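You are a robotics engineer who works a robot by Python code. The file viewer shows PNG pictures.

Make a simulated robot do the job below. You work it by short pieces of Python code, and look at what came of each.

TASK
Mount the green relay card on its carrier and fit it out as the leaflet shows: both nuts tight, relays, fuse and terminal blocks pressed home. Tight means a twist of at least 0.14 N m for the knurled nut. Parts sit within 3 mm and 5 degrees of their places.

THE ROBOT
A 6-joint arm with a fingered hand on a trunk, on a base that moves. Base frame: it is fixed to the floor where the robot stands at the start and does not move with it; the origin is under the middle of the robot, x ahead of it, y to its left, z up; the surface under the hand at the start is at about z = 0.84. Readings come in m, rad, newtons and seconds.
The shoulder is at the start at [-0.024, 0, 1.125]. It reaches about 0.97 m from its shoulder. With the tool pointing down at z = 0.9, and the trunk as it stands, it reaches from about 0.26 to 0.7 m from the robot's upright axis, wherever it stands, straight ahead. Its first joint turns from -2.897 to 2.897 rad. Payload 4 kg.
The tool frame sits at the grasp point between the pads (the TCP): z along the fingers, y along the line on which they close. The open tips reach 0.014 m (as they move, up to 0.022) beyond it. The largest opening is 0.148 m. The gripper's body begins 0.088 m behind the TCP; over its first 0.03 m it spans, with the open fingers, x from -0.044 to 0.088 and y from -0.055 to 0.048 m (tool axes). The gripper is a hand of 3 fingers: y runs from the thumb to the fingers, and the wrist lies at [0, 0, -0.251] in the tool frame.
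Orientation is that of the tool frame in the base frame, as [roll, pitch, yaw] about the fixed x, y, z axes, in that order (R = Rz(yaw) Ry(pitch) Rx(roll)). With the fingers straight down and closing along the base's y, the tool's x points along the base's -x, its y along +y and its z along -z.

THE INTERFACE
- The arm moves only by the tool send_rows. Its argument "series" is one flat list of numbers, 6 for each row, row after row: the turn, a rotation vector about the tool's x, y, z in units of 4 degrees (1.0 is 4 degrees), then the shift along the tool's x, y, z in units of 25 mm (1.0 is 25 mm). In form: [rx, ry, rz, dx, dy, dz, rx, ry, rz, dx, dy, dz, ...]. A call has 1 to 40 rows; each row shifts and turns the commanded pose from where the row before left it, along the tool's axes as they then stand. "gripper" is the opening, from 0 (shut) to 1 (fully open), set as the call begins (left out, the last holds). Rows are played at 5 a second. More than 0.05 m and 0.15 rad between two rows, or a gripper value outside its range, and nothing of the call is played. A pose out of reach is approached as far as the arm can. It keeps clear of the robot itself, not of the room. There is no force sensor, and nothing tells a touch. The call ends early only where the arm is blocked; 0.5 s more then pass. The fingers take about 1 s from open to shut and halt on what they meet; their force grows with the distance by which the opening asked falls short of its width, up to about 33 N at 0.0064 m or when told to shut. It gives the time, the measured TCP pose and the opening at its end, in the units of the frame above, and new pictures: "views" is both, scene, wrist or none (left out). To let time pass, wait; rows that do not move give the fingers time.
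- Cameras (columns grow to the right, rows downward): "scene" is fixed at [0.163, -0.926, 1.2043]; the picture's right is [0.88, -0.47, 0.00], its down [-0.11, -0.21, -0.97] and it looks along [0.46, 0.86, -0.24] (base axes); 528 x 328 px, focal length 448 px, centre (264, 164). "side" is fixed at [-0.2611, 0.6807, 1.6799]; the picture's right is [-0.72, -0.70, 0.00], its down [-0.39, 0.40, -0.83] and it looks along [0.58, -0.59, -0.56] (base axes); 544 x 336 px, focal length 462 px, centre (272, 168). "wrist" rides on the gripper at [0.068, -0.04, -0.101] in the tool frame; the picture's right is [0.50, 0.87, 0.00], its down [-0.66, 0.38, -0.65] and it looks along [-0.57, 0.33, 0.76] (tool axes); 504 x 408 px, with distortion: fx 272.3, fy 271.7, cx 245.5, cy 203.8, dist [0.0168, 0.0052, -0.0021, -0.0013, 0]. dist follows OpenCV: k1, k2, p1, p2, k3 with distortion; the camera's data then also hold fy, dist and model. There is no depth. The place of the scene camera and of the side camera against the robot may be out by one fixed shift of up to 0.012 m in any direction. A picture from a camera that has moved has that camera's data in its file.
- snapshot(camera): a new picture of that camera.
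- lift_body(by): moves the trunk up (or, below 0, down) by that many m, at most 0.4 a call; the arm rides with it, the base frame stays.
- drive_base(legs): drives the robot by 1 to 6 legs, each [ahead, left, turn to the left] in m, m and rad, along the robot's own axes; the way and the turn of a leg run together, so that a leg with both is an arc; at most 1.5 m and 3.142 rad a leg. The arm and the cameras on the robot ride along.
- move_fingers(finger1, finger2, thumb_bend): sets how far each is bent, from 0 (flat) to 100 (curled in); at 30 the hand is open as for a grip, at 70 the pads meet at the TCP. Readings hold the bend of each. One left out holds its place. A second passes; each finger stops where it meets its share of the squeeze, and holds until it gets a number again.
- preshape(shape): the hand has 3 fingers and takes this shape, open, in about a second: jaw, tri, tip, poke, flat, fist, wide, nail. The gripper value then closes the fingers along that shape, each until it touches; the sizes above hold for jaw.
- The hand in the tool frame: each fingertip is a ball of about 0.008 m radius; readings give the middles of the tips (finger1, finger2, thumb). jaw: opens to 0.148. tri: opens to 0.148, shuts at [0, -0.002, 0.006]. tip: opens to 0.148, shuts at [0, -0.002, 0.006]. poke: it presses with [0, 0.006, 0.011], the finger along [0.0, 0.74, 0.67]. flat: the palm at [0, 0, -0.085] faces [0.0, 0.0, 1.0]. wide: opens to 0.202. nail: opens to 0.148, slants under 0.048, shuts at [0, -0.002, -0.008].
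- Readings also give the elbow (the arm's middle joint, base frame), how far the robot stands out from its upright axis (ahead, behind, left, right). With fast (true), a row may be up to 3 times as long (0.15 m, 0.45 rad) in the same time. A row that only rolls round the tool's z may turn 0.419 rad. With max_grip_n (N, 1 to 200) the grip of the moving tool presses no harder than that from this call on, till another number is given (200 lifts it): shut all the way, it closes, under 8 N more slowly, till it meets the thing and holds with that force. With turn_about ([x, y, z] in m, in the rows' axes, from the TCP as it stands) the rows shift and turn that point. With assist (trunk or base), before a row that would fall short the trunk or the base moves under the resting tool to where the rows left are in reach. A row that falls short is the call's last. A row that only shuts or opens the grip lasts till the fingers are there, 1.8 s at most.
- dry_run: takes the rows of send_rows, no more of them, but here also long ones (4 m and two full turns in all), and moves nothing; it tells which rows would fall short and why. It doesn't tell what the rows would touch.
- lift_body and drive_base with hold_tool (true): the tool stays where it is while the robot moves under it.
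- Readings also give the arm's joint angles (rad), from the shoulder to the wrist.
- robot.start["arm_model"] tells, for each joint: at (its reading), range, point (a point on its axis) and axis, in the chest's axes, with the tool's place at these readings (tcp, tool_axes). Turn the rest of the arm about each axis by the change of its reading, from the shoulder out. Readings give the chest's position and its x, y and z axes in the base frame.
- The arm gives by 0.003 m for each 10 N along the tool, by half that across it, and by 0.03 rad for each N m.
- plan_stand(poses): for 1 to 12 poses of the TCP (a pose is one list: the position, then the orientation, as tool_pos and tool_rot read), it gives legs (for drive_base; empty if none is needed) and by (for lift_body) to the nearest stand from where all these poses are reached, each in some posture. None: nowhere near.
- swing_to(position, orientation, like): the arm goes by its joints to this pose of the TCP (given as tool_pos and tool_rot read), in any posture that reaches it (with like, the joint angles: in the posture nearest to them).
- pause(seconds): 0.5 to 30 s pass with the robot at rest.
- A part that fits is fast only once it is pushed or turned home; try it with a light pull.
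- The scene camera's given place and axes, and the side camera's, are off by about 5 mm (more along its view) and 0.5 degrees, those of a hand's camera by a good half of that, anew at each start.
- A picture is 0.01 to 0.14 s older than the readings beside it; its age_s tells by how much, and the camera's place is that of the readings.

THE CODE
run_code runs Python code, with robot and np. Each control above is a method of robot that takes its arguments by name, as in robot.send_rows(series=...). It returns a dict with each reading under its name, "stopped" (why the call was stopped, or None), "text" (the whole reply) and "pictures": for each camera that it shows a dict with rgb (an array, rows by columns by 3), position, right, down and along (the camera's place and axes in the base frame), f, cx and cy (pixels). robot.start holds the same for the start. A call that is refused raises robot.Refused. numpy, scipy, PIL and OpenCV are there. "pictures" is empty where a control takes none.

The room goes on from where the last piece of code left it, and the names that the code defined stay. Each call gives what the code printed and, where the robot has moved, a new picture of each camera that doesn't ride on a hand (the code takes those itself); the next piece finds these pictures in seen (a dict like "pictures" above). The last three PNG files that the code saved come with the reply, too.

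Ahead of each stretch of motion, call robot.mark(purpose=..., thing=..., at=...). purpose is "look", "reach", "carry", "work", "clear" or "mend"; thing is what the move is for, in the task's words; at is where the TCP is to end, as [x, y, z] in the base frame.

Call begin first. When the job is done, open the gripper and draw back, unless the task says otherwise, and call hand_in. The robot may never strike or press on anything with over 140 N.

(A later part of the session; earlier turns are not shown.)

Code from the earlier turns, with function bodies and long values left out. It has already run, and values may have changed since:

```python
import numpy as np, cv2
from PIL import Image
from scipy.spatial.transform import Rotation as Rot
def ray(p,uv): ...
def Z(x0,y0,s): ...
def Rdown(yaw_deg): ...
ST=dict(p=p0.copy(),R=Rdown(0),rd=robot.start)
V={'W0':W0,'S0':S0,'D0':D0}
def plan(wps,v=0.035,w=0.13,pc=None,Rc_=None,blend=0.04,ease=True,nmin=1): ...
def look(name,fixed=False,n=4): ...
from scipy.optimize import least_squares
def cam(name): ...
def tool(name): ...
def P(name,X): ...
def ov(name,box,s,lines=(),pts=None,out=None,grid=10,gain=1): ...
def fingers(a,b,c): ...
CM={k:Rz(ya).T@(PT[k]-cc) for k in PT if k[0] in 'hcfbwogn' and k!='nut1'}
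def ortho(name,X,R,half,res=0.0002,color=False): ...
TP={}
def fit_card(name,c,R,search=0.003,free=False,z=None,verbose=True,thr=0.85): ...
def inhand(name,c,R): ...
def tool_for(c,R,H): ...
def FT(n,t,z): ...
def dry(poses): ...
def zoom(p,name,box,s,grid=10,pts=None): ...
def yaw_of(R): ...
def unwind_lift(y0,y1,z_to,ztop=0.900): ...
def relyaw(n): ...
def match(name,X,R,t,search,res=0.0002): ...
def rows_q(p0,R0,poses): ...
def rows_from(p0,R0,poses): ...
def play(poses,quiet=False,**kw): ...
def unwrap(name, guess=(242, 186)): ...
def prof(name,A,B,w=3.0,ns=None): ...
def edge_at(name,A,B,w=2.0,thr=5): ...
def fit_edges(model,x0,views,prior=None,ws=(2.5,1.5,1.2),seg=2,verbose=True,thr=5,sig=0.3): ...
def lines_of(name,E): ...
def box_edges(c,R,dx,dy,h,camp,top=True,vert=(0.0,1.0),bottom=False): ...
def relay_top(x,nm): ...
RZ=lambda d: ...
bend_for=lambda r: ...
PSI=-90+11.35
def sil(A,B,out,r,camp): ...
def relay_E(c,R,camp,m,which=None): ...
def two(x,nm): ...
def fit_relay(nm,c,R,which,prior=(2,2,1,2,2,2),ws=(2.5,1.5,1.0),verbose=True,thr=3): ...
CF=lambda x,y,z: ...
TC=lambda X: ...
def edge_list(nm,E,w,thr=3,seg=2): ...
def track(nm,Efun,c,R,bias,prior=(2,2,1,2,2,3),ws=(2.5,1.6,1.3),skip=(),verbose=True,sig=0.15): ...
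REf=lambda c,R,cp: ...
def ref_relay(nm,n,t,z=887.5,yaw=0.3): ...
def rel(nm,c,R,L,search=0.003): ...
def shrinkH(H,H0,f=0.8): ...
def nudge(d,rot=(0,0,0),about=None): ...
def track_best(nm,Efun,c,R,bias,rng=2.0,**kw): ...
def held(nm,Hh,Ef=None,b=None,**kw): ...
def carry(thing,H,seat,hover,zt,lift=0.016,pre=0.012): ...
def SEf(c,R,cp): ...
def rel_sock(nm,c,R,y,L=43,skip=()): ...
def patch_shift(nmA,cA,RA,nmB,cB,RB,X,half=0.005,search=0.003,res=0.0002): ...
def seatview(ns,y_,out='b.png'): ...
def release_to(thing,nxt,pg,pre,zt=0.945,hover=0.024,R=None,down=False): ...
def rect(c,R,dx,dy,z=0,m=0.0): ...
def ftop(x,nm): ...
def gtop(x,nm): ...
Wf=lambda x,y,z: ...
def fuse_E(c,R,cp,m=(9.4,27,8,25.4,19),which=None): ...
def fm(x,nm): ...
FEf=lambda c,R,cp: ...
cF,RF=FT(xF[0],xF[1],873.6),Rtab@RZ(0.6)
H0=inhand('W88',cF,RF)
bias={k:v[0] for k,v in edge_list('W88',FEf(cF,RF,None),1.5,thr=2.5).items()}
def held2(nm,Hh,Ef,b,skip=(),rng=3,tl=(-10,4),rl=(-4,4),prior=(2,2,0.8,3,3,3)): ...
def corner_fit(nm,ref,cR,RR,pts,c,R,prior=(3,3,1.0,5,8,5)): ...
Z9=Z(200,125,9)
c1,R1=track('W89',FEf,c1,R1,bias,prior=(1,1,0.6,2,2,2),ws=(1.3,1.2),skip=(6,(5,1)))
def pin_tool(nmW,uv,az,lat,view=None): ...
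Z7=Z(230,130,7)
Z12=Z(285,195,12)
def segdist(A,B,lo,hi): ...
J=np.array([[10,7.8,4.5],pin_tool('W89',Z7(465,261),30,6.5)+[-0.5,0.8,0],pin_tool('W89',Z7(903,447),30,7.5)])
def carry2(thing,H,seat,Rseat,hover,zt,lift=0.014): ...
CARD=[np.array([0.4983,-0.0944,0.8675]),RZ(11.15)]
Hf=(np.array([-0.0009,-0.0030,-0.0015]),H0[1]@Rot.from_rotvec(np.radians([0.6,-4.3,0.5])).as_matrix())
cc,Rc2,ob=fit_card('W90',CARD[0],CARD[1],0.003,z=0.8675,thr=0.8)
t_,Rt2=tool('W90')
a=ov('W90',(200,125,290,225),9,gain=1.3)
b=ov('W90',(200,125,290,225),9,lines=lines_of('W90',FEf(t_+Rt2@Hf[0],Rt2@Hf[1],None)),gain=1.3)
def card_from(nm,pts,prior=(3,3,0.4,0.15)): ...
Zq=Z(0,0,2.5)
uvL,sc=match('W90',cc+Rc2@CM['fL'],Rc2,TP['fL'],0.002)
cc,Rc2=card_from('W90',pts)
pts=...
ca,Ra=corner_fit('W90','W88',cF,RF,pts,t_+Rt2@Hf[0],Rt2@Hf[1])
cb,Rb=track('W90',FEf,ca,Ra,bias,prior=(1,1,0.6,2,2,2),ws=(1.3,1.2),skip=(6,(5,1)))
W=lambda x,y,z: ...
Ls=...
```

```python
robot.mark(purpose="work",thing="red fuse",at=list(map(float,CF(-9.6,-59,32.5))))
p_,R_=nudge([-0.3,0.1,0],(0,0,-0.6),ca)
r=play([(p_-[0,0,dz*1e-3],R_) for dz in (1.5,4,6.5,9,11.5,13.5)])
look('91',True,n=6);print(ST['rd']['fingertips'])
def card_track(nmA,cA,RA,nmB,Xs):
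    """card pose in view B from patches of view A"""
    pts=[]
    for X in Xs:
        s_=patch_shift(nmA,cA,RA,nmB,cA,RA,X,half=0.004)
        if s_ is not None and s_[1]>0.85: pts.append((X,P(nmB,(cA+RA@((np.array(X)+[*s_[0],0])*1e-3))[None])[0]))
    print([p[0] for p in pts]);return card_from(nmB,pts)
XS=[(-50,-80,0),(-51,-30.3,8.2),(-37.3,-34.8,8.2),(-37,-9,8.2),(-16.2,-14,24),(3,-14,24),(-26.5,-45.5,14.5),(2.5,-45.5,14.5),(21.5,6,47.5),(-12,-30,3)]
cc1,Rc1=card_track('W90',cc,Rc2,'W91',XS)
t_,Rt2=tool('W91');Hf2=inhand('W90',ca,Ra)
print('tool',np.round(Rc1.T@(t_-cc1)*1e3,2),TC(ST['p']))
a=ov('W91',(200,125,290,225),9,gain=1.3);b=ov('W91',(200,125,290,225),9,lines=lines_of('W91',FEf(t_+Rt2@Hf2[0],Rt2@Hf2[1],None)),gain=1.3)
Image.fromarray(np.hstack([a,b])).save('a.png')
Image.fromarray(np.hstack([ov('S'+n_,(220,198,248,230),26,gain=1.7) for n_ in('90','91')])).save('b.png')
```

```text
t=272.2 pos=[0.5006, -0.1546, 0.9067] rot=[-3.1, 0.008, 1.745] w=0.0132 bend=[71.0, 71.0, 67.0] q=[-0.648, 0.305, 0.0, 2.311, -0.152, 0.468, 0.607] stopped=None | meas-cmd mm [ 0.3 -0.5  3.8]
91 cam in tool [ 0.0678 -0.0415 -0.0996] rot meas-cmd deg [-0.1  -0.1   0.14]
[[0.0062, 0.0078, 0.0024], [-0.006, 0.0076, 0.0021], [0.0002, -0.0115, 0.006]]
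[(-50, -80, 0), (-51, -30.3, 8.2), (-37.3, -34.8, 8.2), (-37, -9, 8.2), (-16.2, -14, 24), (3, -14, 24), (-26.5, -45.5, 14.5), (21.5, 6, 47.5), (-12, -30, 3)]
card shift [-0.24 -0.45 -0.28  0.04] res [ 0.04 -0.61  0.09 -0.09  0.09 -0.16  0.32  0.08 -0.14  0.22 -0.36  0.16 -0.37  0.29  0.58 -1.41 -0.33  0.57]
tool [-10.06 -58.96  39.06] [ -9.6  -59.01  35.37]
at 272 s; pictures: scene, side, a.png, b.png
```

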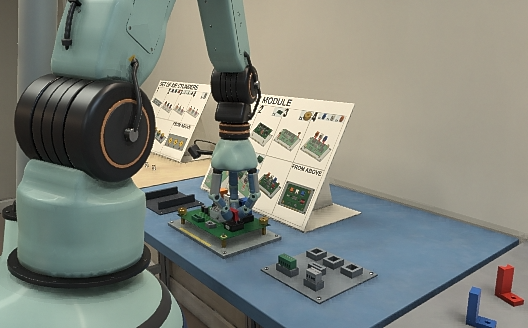

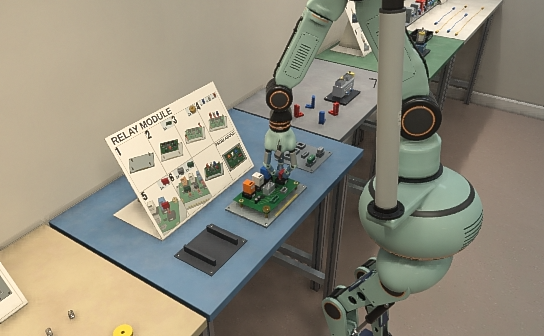

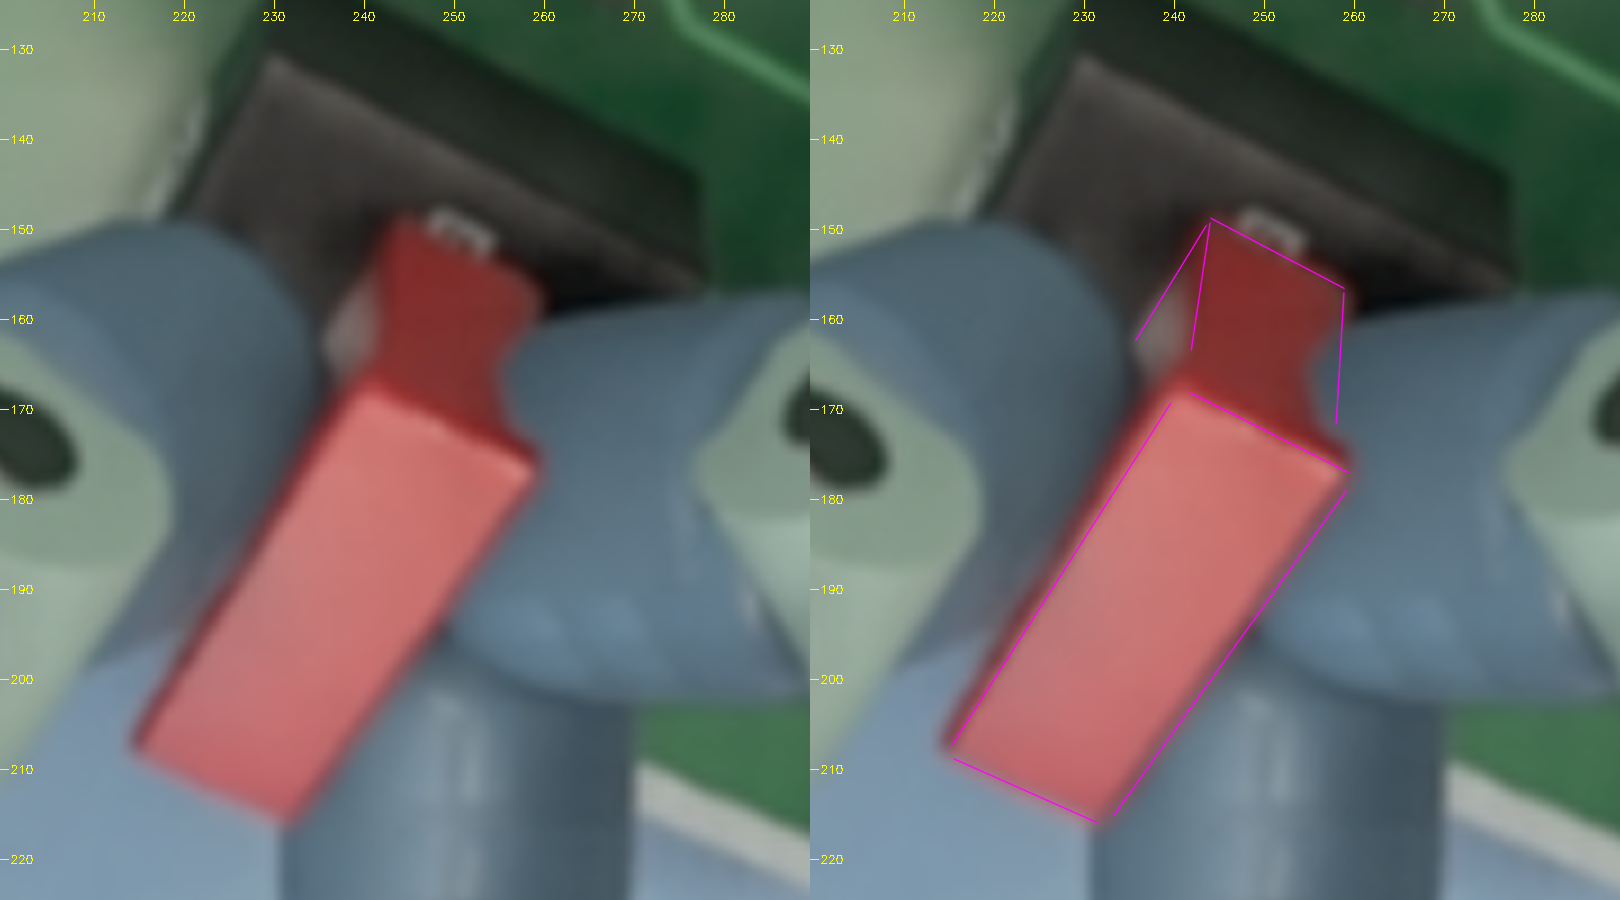

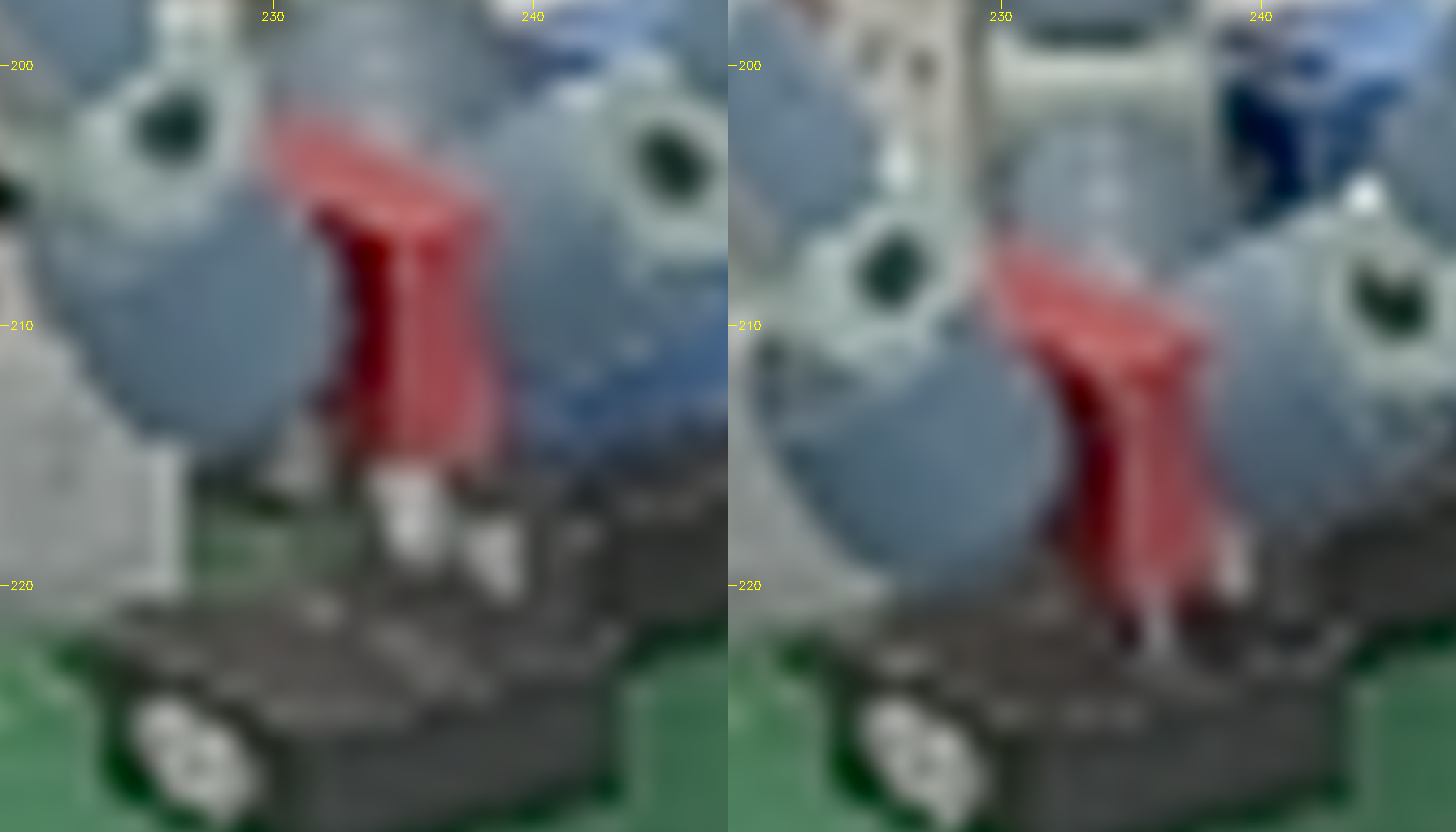

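```python
gp=t_+Rt2@np.array([0,-0.003,0.005]);gp=gp+(ST['p']-t_)
path=[nudge([0.7*min(1,f_*2),0,-dz],(0,-2.5*f_,0),gp) for dz,f_ in ((1,0),(3,0.1),(5,0.3),(7,0.6),(9,0.9),(10.5,1))]
r=play(path,gripper=0.0,max_grip_n=20)
look('92',True,n=6);print(ST['rd']['fingertips'])
cc1,Rc1=card_track('W90',cc,Rc2,'W92',XS[:7])
t_,Rt2=tool('W92')
print('tool',np.round(Rc1.T@(t_-cc1)*1e3,2),TC(ST['p']))
a=ov('W92',(200,125,290,225),9,gain=1.3);b=ov('W92',(200,125,290,225),9,lines=lines_of('W92',FEf(cc1+Rc1@np.array([-12.05,-59.85,34.5])*1e-3,Rc1,None)),gain=1.3)
Image.fromarray(np.hstack([a,b])).save('a.png')
W=lambda x,y,z:CF(-12.05+x,-59.85+y,34.5+z)
Ls=[P('S92',np.array([W(-4.2,-12.6,-3),W(-4.2,-12.6,-20),W(4.2,-12.6,-20),W(4.2,-12.6,-3)])),P('S92',np.array([W(-5,13.7,0),W(-5,-13.7,0),W(5,-13.7,0),W(5,13.7,0)]))]
Image.fromarray(np.hstack([ov('S92',(220,198,248,230),26,gain=1.7),ov('S92',(220,198,248,230),26,lines=Ls,gain=1.7)])).save('b.png')
```

```text
t=273.7 pos=[0.5001, -0.1555, 0.8983] rot=[3.135, 0.011, 1.745] w=0.0137 bend=[71.0, 71.0, 67.0] q=[-0.66, 0.311, 0.0, 2.346, -0.241, 0.393, 0.705] stopped=None | meas-cmd mm [-0.7 -1.4  5.8]
92 cam in tool [ 0.0685 -0.0406 -0.1017] rot meas-cmd deg [ 0.05 -0.34  0.04]
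[[0.0062, 0.0078, 0.0024], [-0.0045, 0.0079, 0.0026], [0.0007, -0.0108, 0.0046]]
[(-50, -80, 0), (-51, -30.3, 8.2), (-37.3, -34.8, 8.2), (-37, -9, 8.2), (-16.2, -14, 24), (3, -14, 24), (-26.5, -45.5, 14.5)]
card shift [-0.34 -0.34 -0.03  0.11] res [-0.   -0.47 -0.14  0.01 -0.02 -0.19 -0.01 -0.17  0.07  0.19 -0.17  0.06  0.73  1.18]
tool [-10.32 -59.68  31.19] [ -9.11 -59.02  25.05]
at 274 s; pictures: scene, side, a.png, b.png
```

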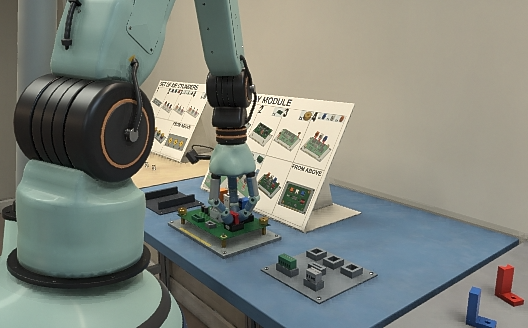

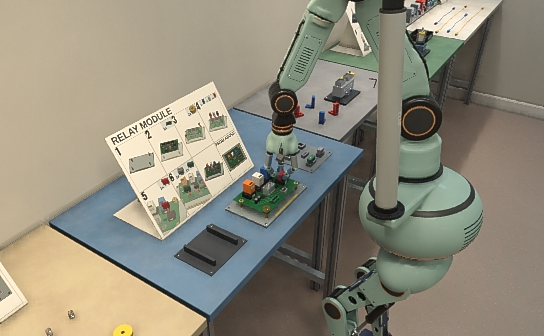

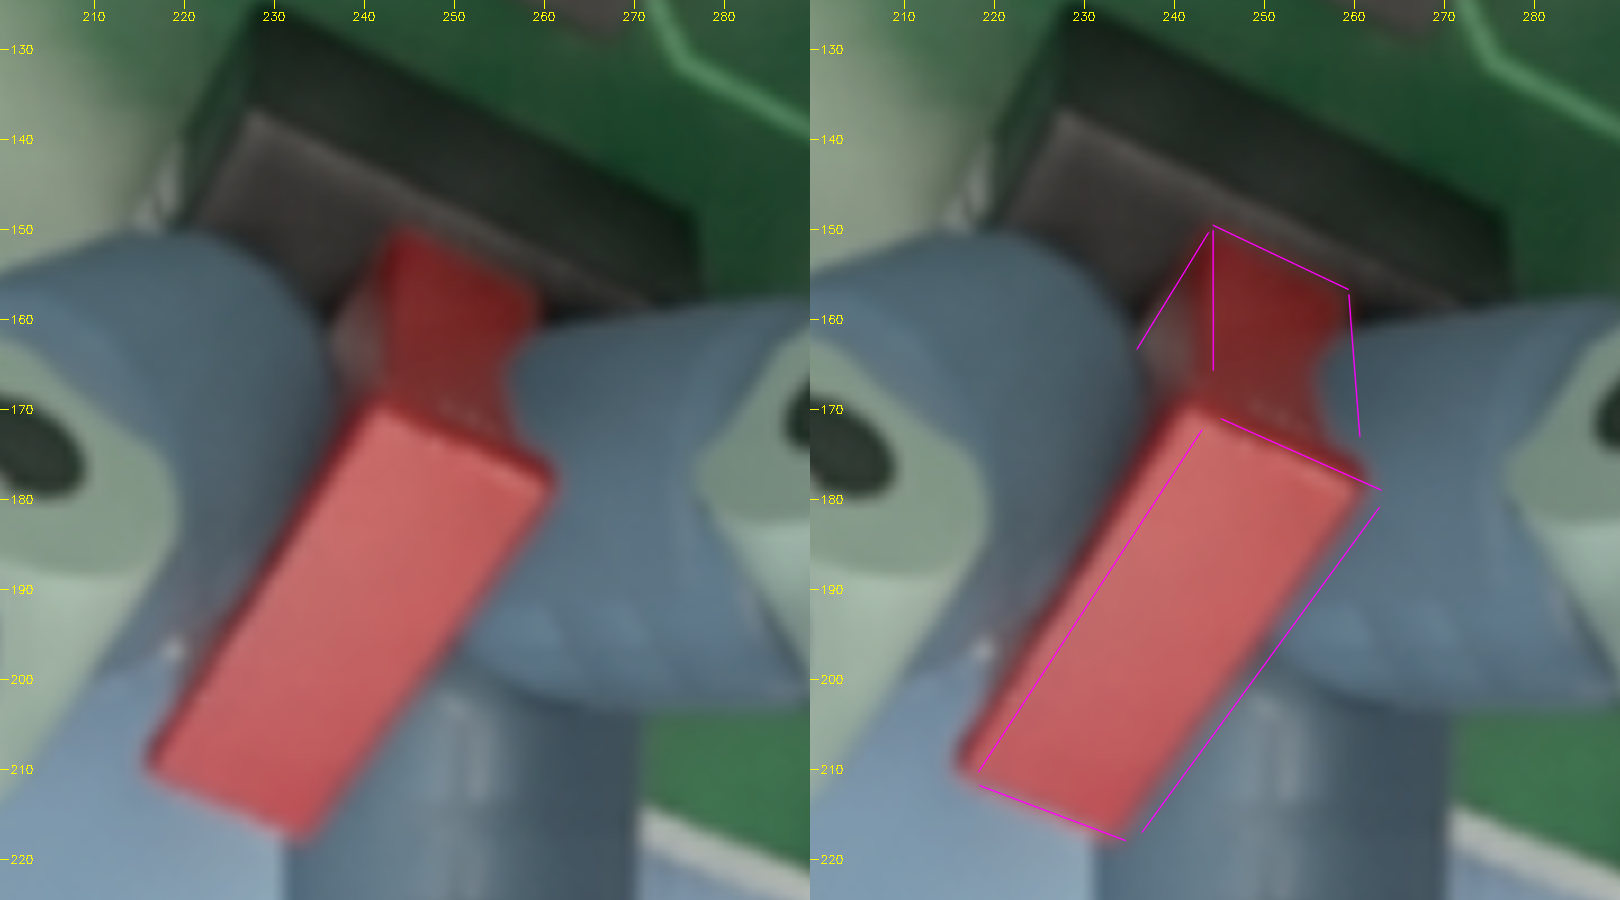

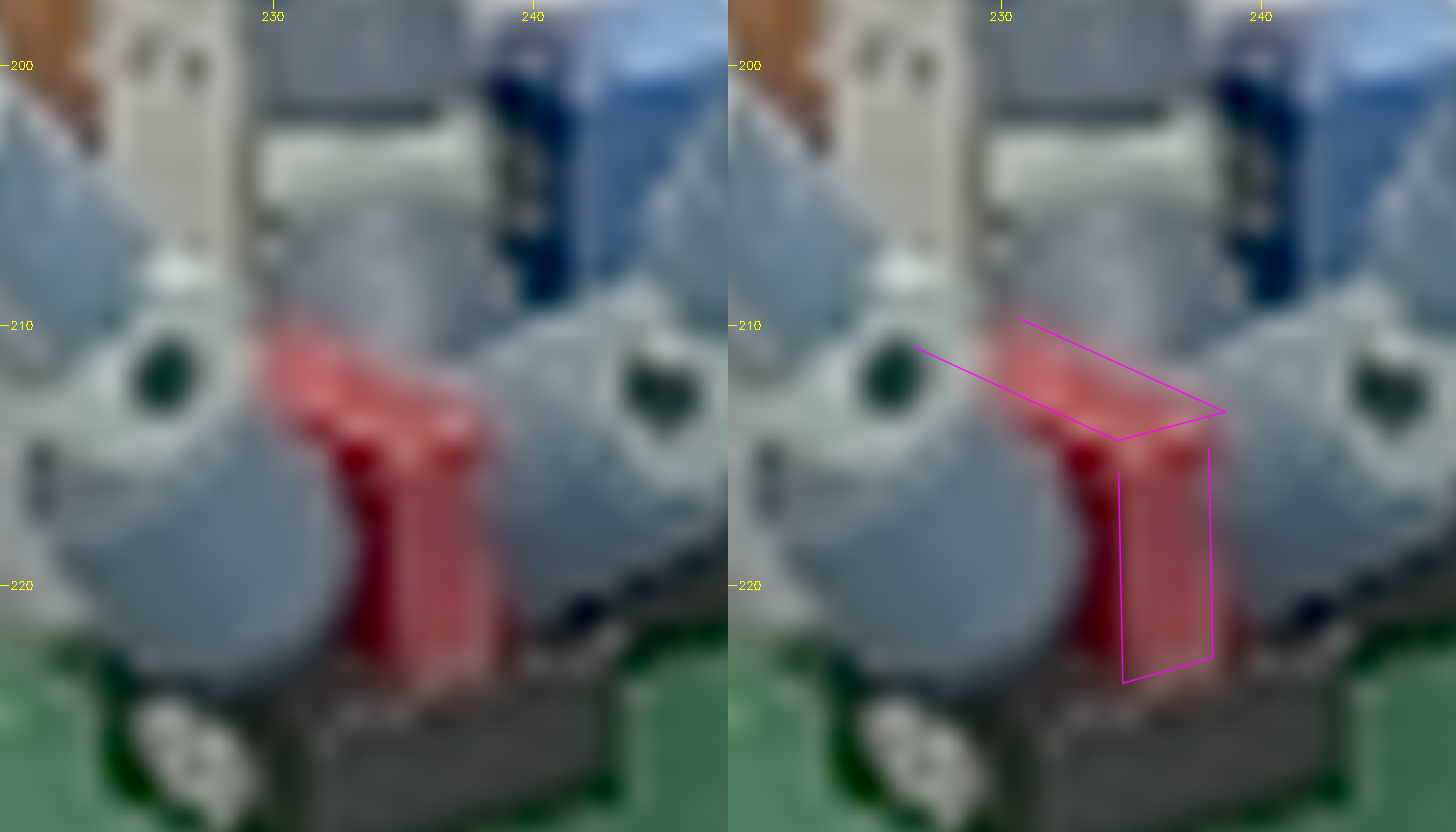

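```python
r=play([nudge([0.7,0,-1.8]),nudge([1.2,0,-3.5])])
look('93',True,n=6);print(ST['rd']['fingertips'])
def fuse_now(nm,c,R):
    cc1,Rc1=card_track('W90',cc,Rc2,nm,XS[:6])
    t_,Rt2=tool(nm)
    c_,R_=track(nm,FEf,cc1+Rc1@c,Rc1@R,bias,prior=(1.5,1.5,0.8,1.5,2,2),ws=(2,1.3,1.2),skip=(6,(5,1)))
    print('top',np.round(Rc1.T@(c_-cc1)*1e3,2),'rpy',np.round(Rot.from_matrix(Rc1.T@R_).as_euler('xyz',degrees=True),2),'tool',np.round(Rc1.T@(t_-cc1)*1e3,2),TC(ST['p']))
    return c_,R_
c_,R_=fuse_now('W92',np.array([-13.1,-59.85,34])*1e-3,Rot.from_euler('y',-3,degrees=True).as_matrix())
c_,R_=fuse_now('W93',np.array([-12.6,-59.85,34])*1e-3,Rot.from_euler('y',-1.5,degrees=True).as_matrix())
a=ov('W93',(200,125,290,225),9,gain=1.3);b=ov('W93',(200,125,290,225),9,lines=lines_of('W93',FEf(c_,R_,None)),gain=1.3)
Image.fromarray(np.hstack([a,b])).save('a.png')
Image.fromarray(np.hstack([ov('S'+n_,(220,198,248,230),26,lines=Ls,gain=1.7) for n_ in ('92','93')])).save('b.png')
```

```text
t=274.4 pos=[0.4993, -0.1549, 0.8975] rot=[3.135, 0.011, 1.744] w=0.0143 bend=[71.0, 71.0, 67.0] q=[-0.66, 0.314, 0.0, 2.344, -0.239, 0.393, 0.703] stopped=None | meas-cmd mm [-2.7 -1.1  8.5]
93 cam in tool [ 0.0679 -0.0401 -0.1019] rot meas-cmd deg [ 0.05 -0.27  0.03]
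[[0.0062, 0.0078, 0.0024], [-0.0045, 0.0079, 0.0026], [0.0007, -0.0108, 0.0046]]
[(-50, -80, 0), (-51, -30.3, 8.2), (-37.3, -34.8, 8.2), (-37, -9, 8.2), (-16.2, -14, 24), (3, -14, 24)]
card shift [-0.34 -0.31  0.04  0.15] res [ 0.06 -0.35 -0.13  0.1   0.01 -0.11  0.   -0.12  0.13  0.24 -0.07  0.09]
W92 shift mm/deg [ 0.14 -0.47  0.04  0.65  0.92  0.24] sd [0.1  0.18 0.29 0.22 0.36 0.52] n 13 med res 0.04 big [((0, 0), 0.47), ((7, 0), -1.0)]
top [-12.96 -60.32  34.04] rpy [ 0.64 -2.08  0.24] tool [-10.36 -59.7   31.12] [ -7.9  -58.99  21.55]
[(-50, -80, 0), (-51, -30.3, 8.2), (-37.3, -34.8, 8.2), (-37, -9, 8.2), (-16.2, -14, 24), (3, -14, 24)]
card shift [-0.31  0.35 -0.22  0.2 ] res [-0.01 -0.24 -0.18 -0.04 -0.08  0.12  0.09 -0.1   0.23  0.22 -0.06  0.01]
W93 shift mm/deg [ 0.02 -0.52 -0.17  0.4   0.05  0.25] sd [0.15 0.23 0.38 0.21 0.53 0.61] n 13 med res 0.09 big []
top [-12.58 -60.37  33.83] rpy [ 0.4  -1.46  0.25] tool [-10.55 -59.69  30.4 ] [ -7.9  -58.99  21.55]
at 274 s; pictures: scene, side, a.png, b.png
```

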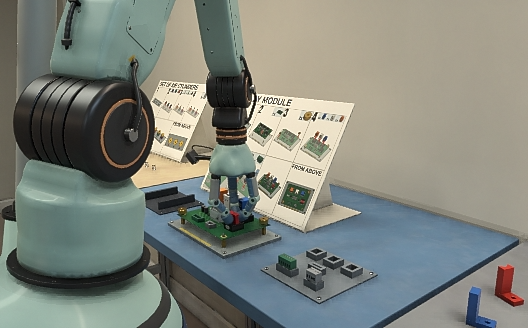

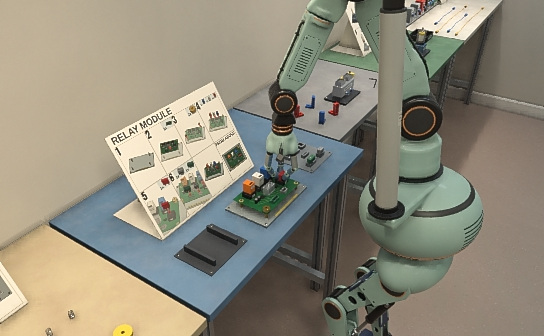

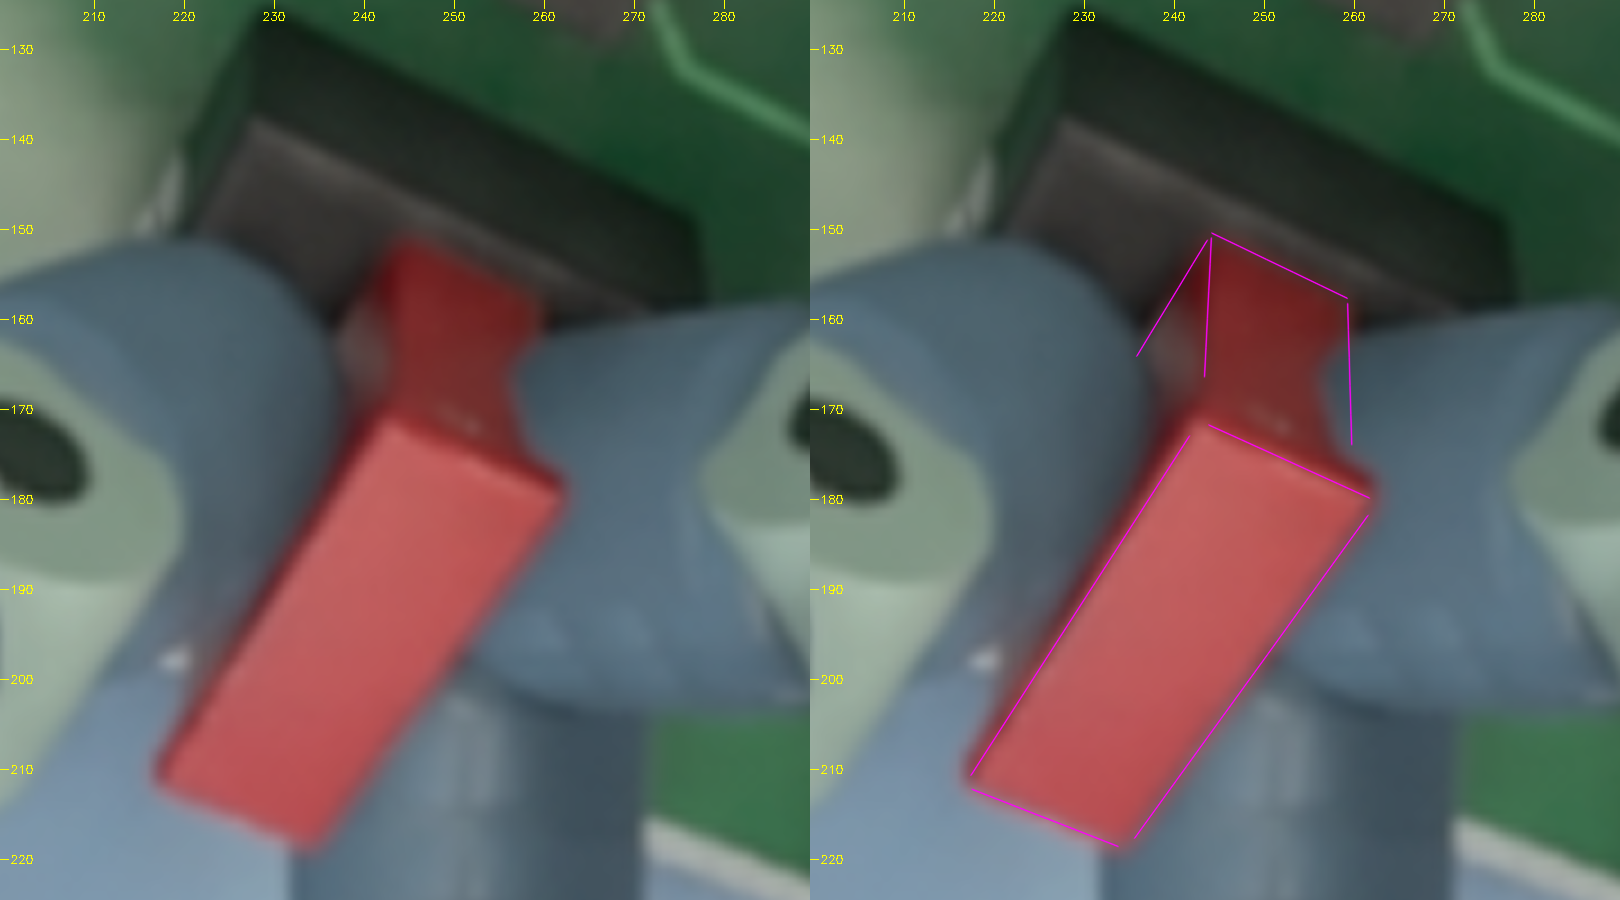

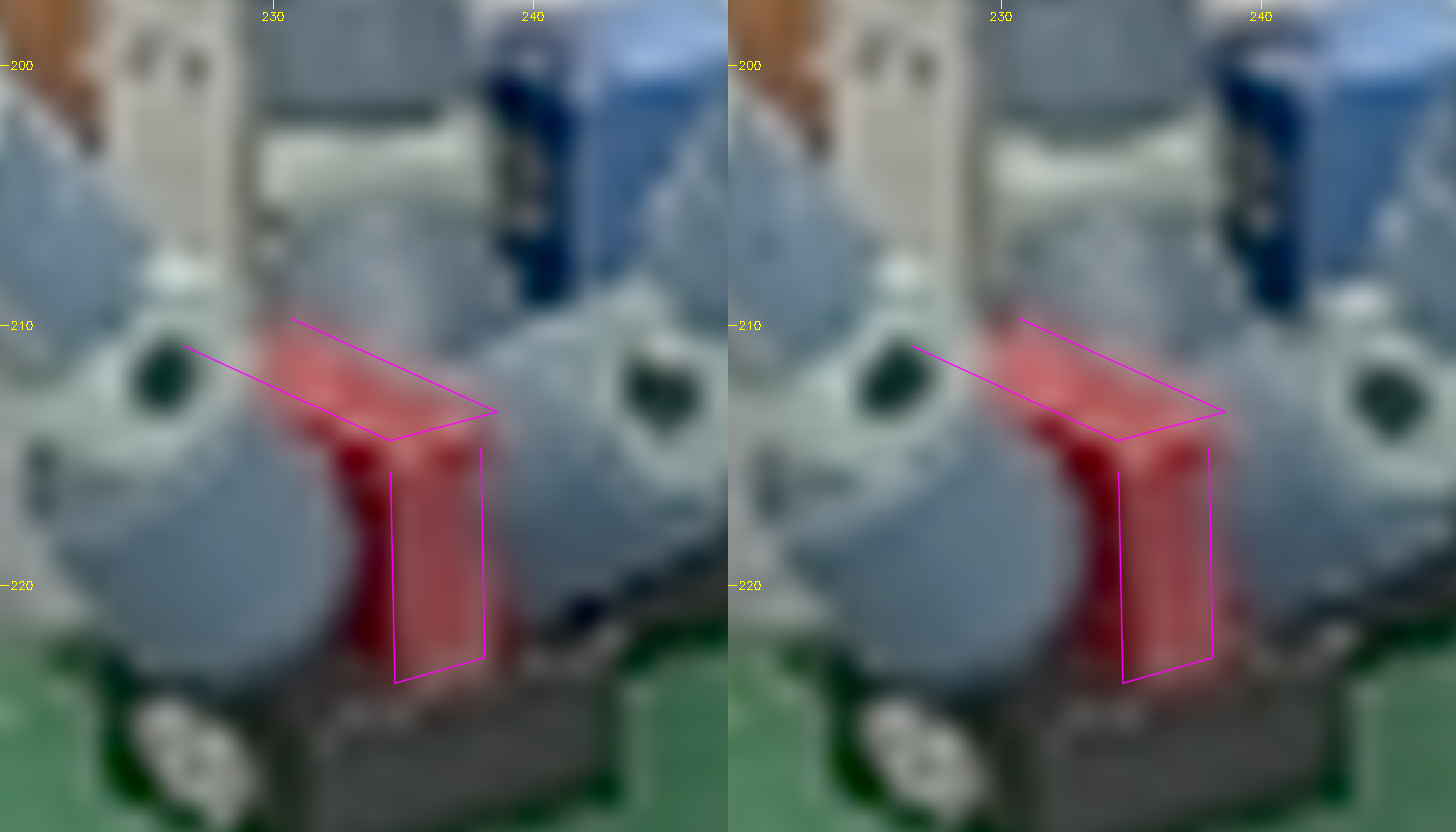

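```python
r=play([nudge([-0.6,-0.1,5]),nudge([-1.2,-0.3,9]),nudge([-1.4,-0.3,11]),nudge([-1.4,-0.3,12])])
look('94',True,n=6);print(ST['rd']['fingertips'])
c_,R_=fuse_now('W94',np.array([-12.6,-60.2,34])*1e-3,Rot.from_euler('y',-1.5,degrees=True).as_matrix())
a=ov('W94',(200,125,290,225),9,lines=lines_of('W94',FEf(c_,R_,None)),gain=1.3)
cc1,Rc1=card_track('W90',cc,Rc2,'W91',XS[:6])
o1=ortho('W90',cc+Rc2@np.array([-0.044,-0.022,0.0083]),Rc2,0.02,0.00005,True)
im=np.uint8(np.clip(o1,0,255))[::-1].copy()
for k in range(-20,21,5):
    cv2.line(im,(400+k*20,0),(400+k*20,12),(255,255,0),1);cv2.line(im,(0,400-k*20),(12,400-k*20),(255,255,0),1)
    cv2.putText(im,str(-44+k),(385+k*20,28),0,0.45,(255,255,0),1);cv2.putText(im,str(-22+k),(14,405-k*20),0,0.45,(255,255,0),1)
Image.fromarray(np.hstack([a[:801],im])).save('a.png')
Image.fromarray(np.hstack([ov('S'+n_,(220,198,248,230),26,lines=Ls,gain=1.7) for n_ in ('93','94')])).save('b.png')
for uvs,az in (((319,150),30),((381,185),30),((189,168),270),((105,186),270)): print(np.round(pin_tool('W88',uvs,az,7),1))
```

```text
t=275.4 pos=[0.5008, -0.1551, 0.8988] rot=[3.139, 0.012, 1.745] w=0.0137 bend=[71.0, 71.0, 67.0] q=[-0.658, 0.307, 0.0, 2.344, -0.232, 0.4, 0.696] stopped=None | meas-cmd mm [ 0.2 -0.8 -2.2]
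94 cam in tool [ 0.0673 -0.0408 -0.1022] rot meas-cmd deg [-0.04 -0.16  0.1 ]
[[0.0062, 0.0078, 0.0024], [-0.0045, 0.0079, 0.0026], [0.0007, -0.0108, 0.0046]]
[(-50, -80, 0), (-51, -30.3, 8.2), (-37.3, -34.8, 8.2), (-37, -9, 8.2), (-16.2, -14, 24), (3, -14, 24)]
card shift [ 0.1  -0.49 -0.17  0.16] res [-0.05 -0.27 -0.16  0.05 -0.03  0.01  0.06 -0.05  0.14  0.16  0.01  0.02]
W94 shift mm/deg [-0.03 -0.18 -0.14  0.53  0.31 -0.58] sd [0.13 0.23 0.35 0.31 0.41 0.41] n 13 med res 0.08 big [((3, 0), 0.54)]
top [-12.62 -60.38  33.86] rpy [ 0.54 -1.19 -0.58] tool [-10.31 -59.97  31.85] [ -9.32 -59.24  33.55]
[(-50, -80, 0), (-51, -30.3, 8.2), (-37.3, -34.8, 8.2), (-37, -9, 8.2), (-16.2, -14, 24), (3, -14, 24)]
card shift [-0.37 -0.26  0.14  0.19] res [ 0.04 -0.25 -0.11  0.02  0.02 -0.05  0.18 -0.06 -0.05  0.14 -0.06  0.06]
[34.1 19.7 -4.8]
[ 44.8  25.9 -36.2]
[ -0.  -28.6  -9.1]
[ -0.  -51.  -35.5]
at 275 s; pictures: scene, side, a.png, b.png
```

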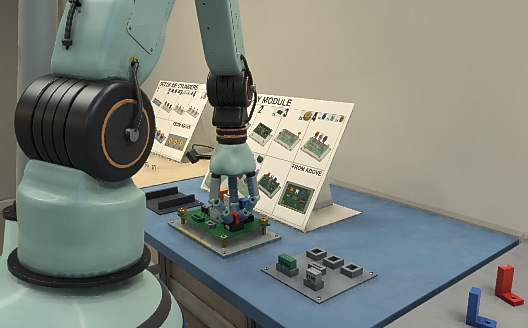

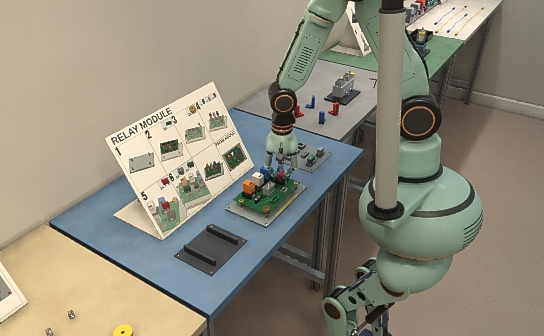

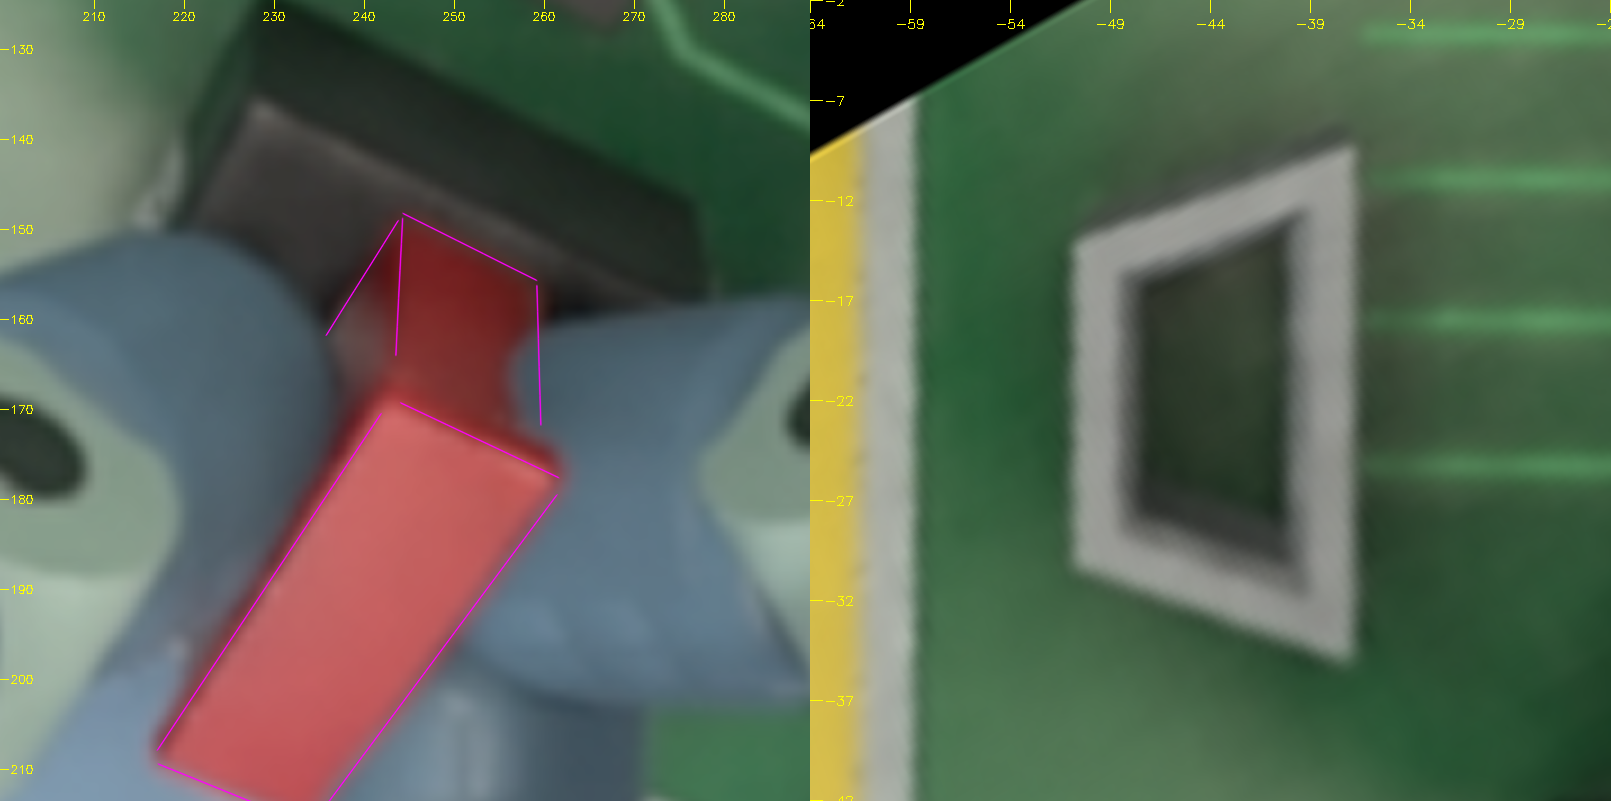

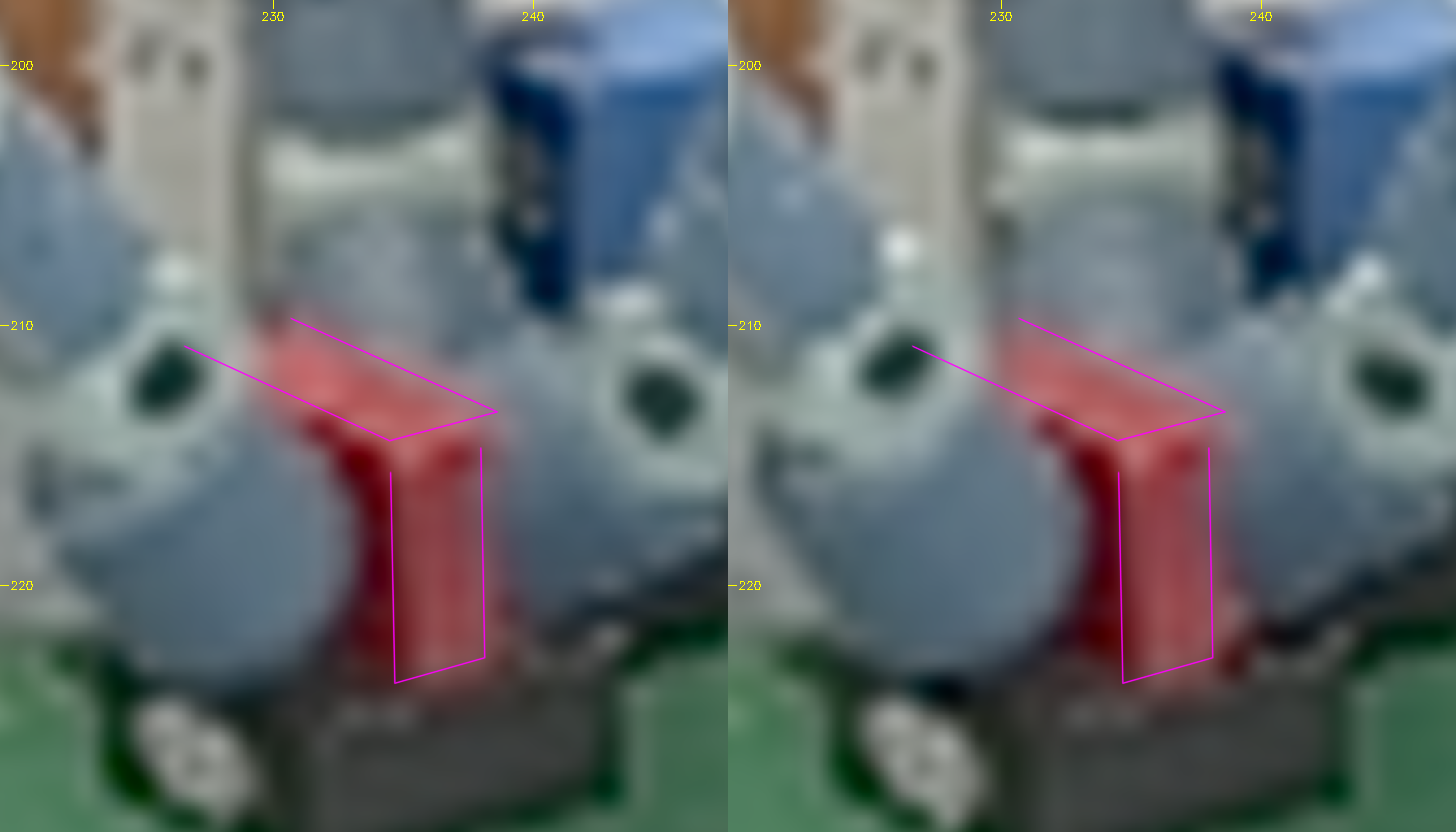

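```python
robot.mark(purpose="clear",thing="red fuse",at=list(map(float,CF(-11,-59.5,70))))
play([nudge([-1.5,-0.3,-1.0])])
fingers(bend_for(21.5),bend_for(18.8),bend_for(21.5))
PSB=PSI+60
pg=FT(449.5-1.0,-483.6-1.3,871.0)
robot.mark(purpose="reach",thing="grey terminal block",at=list(map(float,pg)))
p_=ST['p'].copy();R_=ST['R'];d=pg-p_;d[2]=0;d/=np.linalg.norm(d)
path=plan([(p_+[0,0,0.024],R_)],v=0.012,ease=False)
path+=plan([(np.r_[p_[:2],0.945]+d*0.02,Rdown(-78)),(np.r_[pg[:2],0.925]-d*0.012,Rdown(PSB)),(pg+[0,0,0.022],Rdown(PSB))],v=0.04,pc=path[-1][0],Rc_=path[-1][1],blend=0.015)
print([(tuple(map(float,TC(q[0]))),round(yaw_of(q[1]))) for q in path])
print(dry(path))
```

```text
t=275.8 pos=[0.5007, -0.1552, 0.8988] rot=[3.137, 0.012, 1.745] w=0.0136 bend=[71.0, 71.0, 67.0] q=[-0.658, 0.305, 0.0, 2.347, -0.236, 0.396, 0.698] stopped=None | meas-cmd mm [ 1.5 -0.3 -1.3]
t=277.1 pos=[0.4985, -0.1559, 0.9002] rot=[3.137, 0.01, 1.749] w=0.0258 bend=[62.0, 63.0, 62.0] q=[-0.661, 0.3, 0.0, 2.353, -0.241, 0.396, 0.703] stopped=None 
 tips [[0.0198, 0.0156, 0.0002], [-0.0183, 0.0102, 0.0053], [-0.0005, -0.0201, 0.0053]] | meas-cmd mm [-0.7 -1.   0.1]
[((-10.82, -59.51, 40.55), -80), ((-10.82, -59.51, 48.55), -80), ((-10.82, -59.51, 56.55), -80), ((-11.19, -68.55, 66.03), -79), ((-11.96, -87.26, 76.49), -76), ((-12.94, -111.1, 74.38), -69), ((-13.92, -134.93, 72.03), -62), ((-14.89, -158.76, 69.69), -55), ((-15.87, -182.59, 67.34), -48), ((-16.85, -206.42, 64.99), -41), ((-17.82, -230.25, 62.64), -34), ((-18.8, -254.08, 60.29), -27), ((-19.76, -277.5, 56.7), -20), ((-20.26, -289.76, 37.77), -19), ((-20.45, -294.35, 25.5), -19)]
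every row is in reach
at 277 s; pictures: scene, side
```

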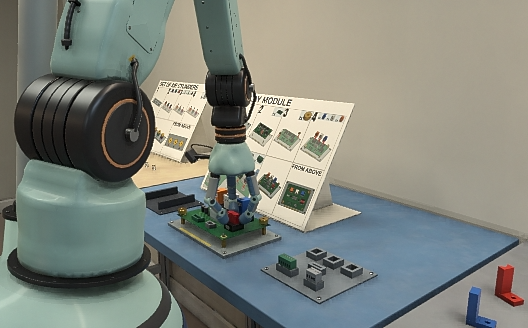

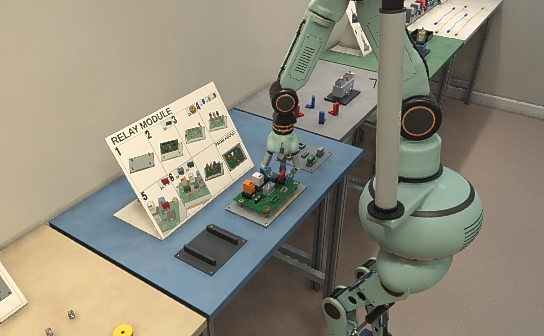

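```python
look('95',True,n=6)
ov('W95',(190,90,430,260),6,out='a.png',gain=1.3)
zoom(V['D95'],'b.png',(255,140,310,195),15)
```

```text
95 cam in tool [ 0.0685 -0.0404 -0.1017] rot meas-cmd deg [-0.05 -0.36  0.33]
at 277 s; pictures: a.png, b.png
```

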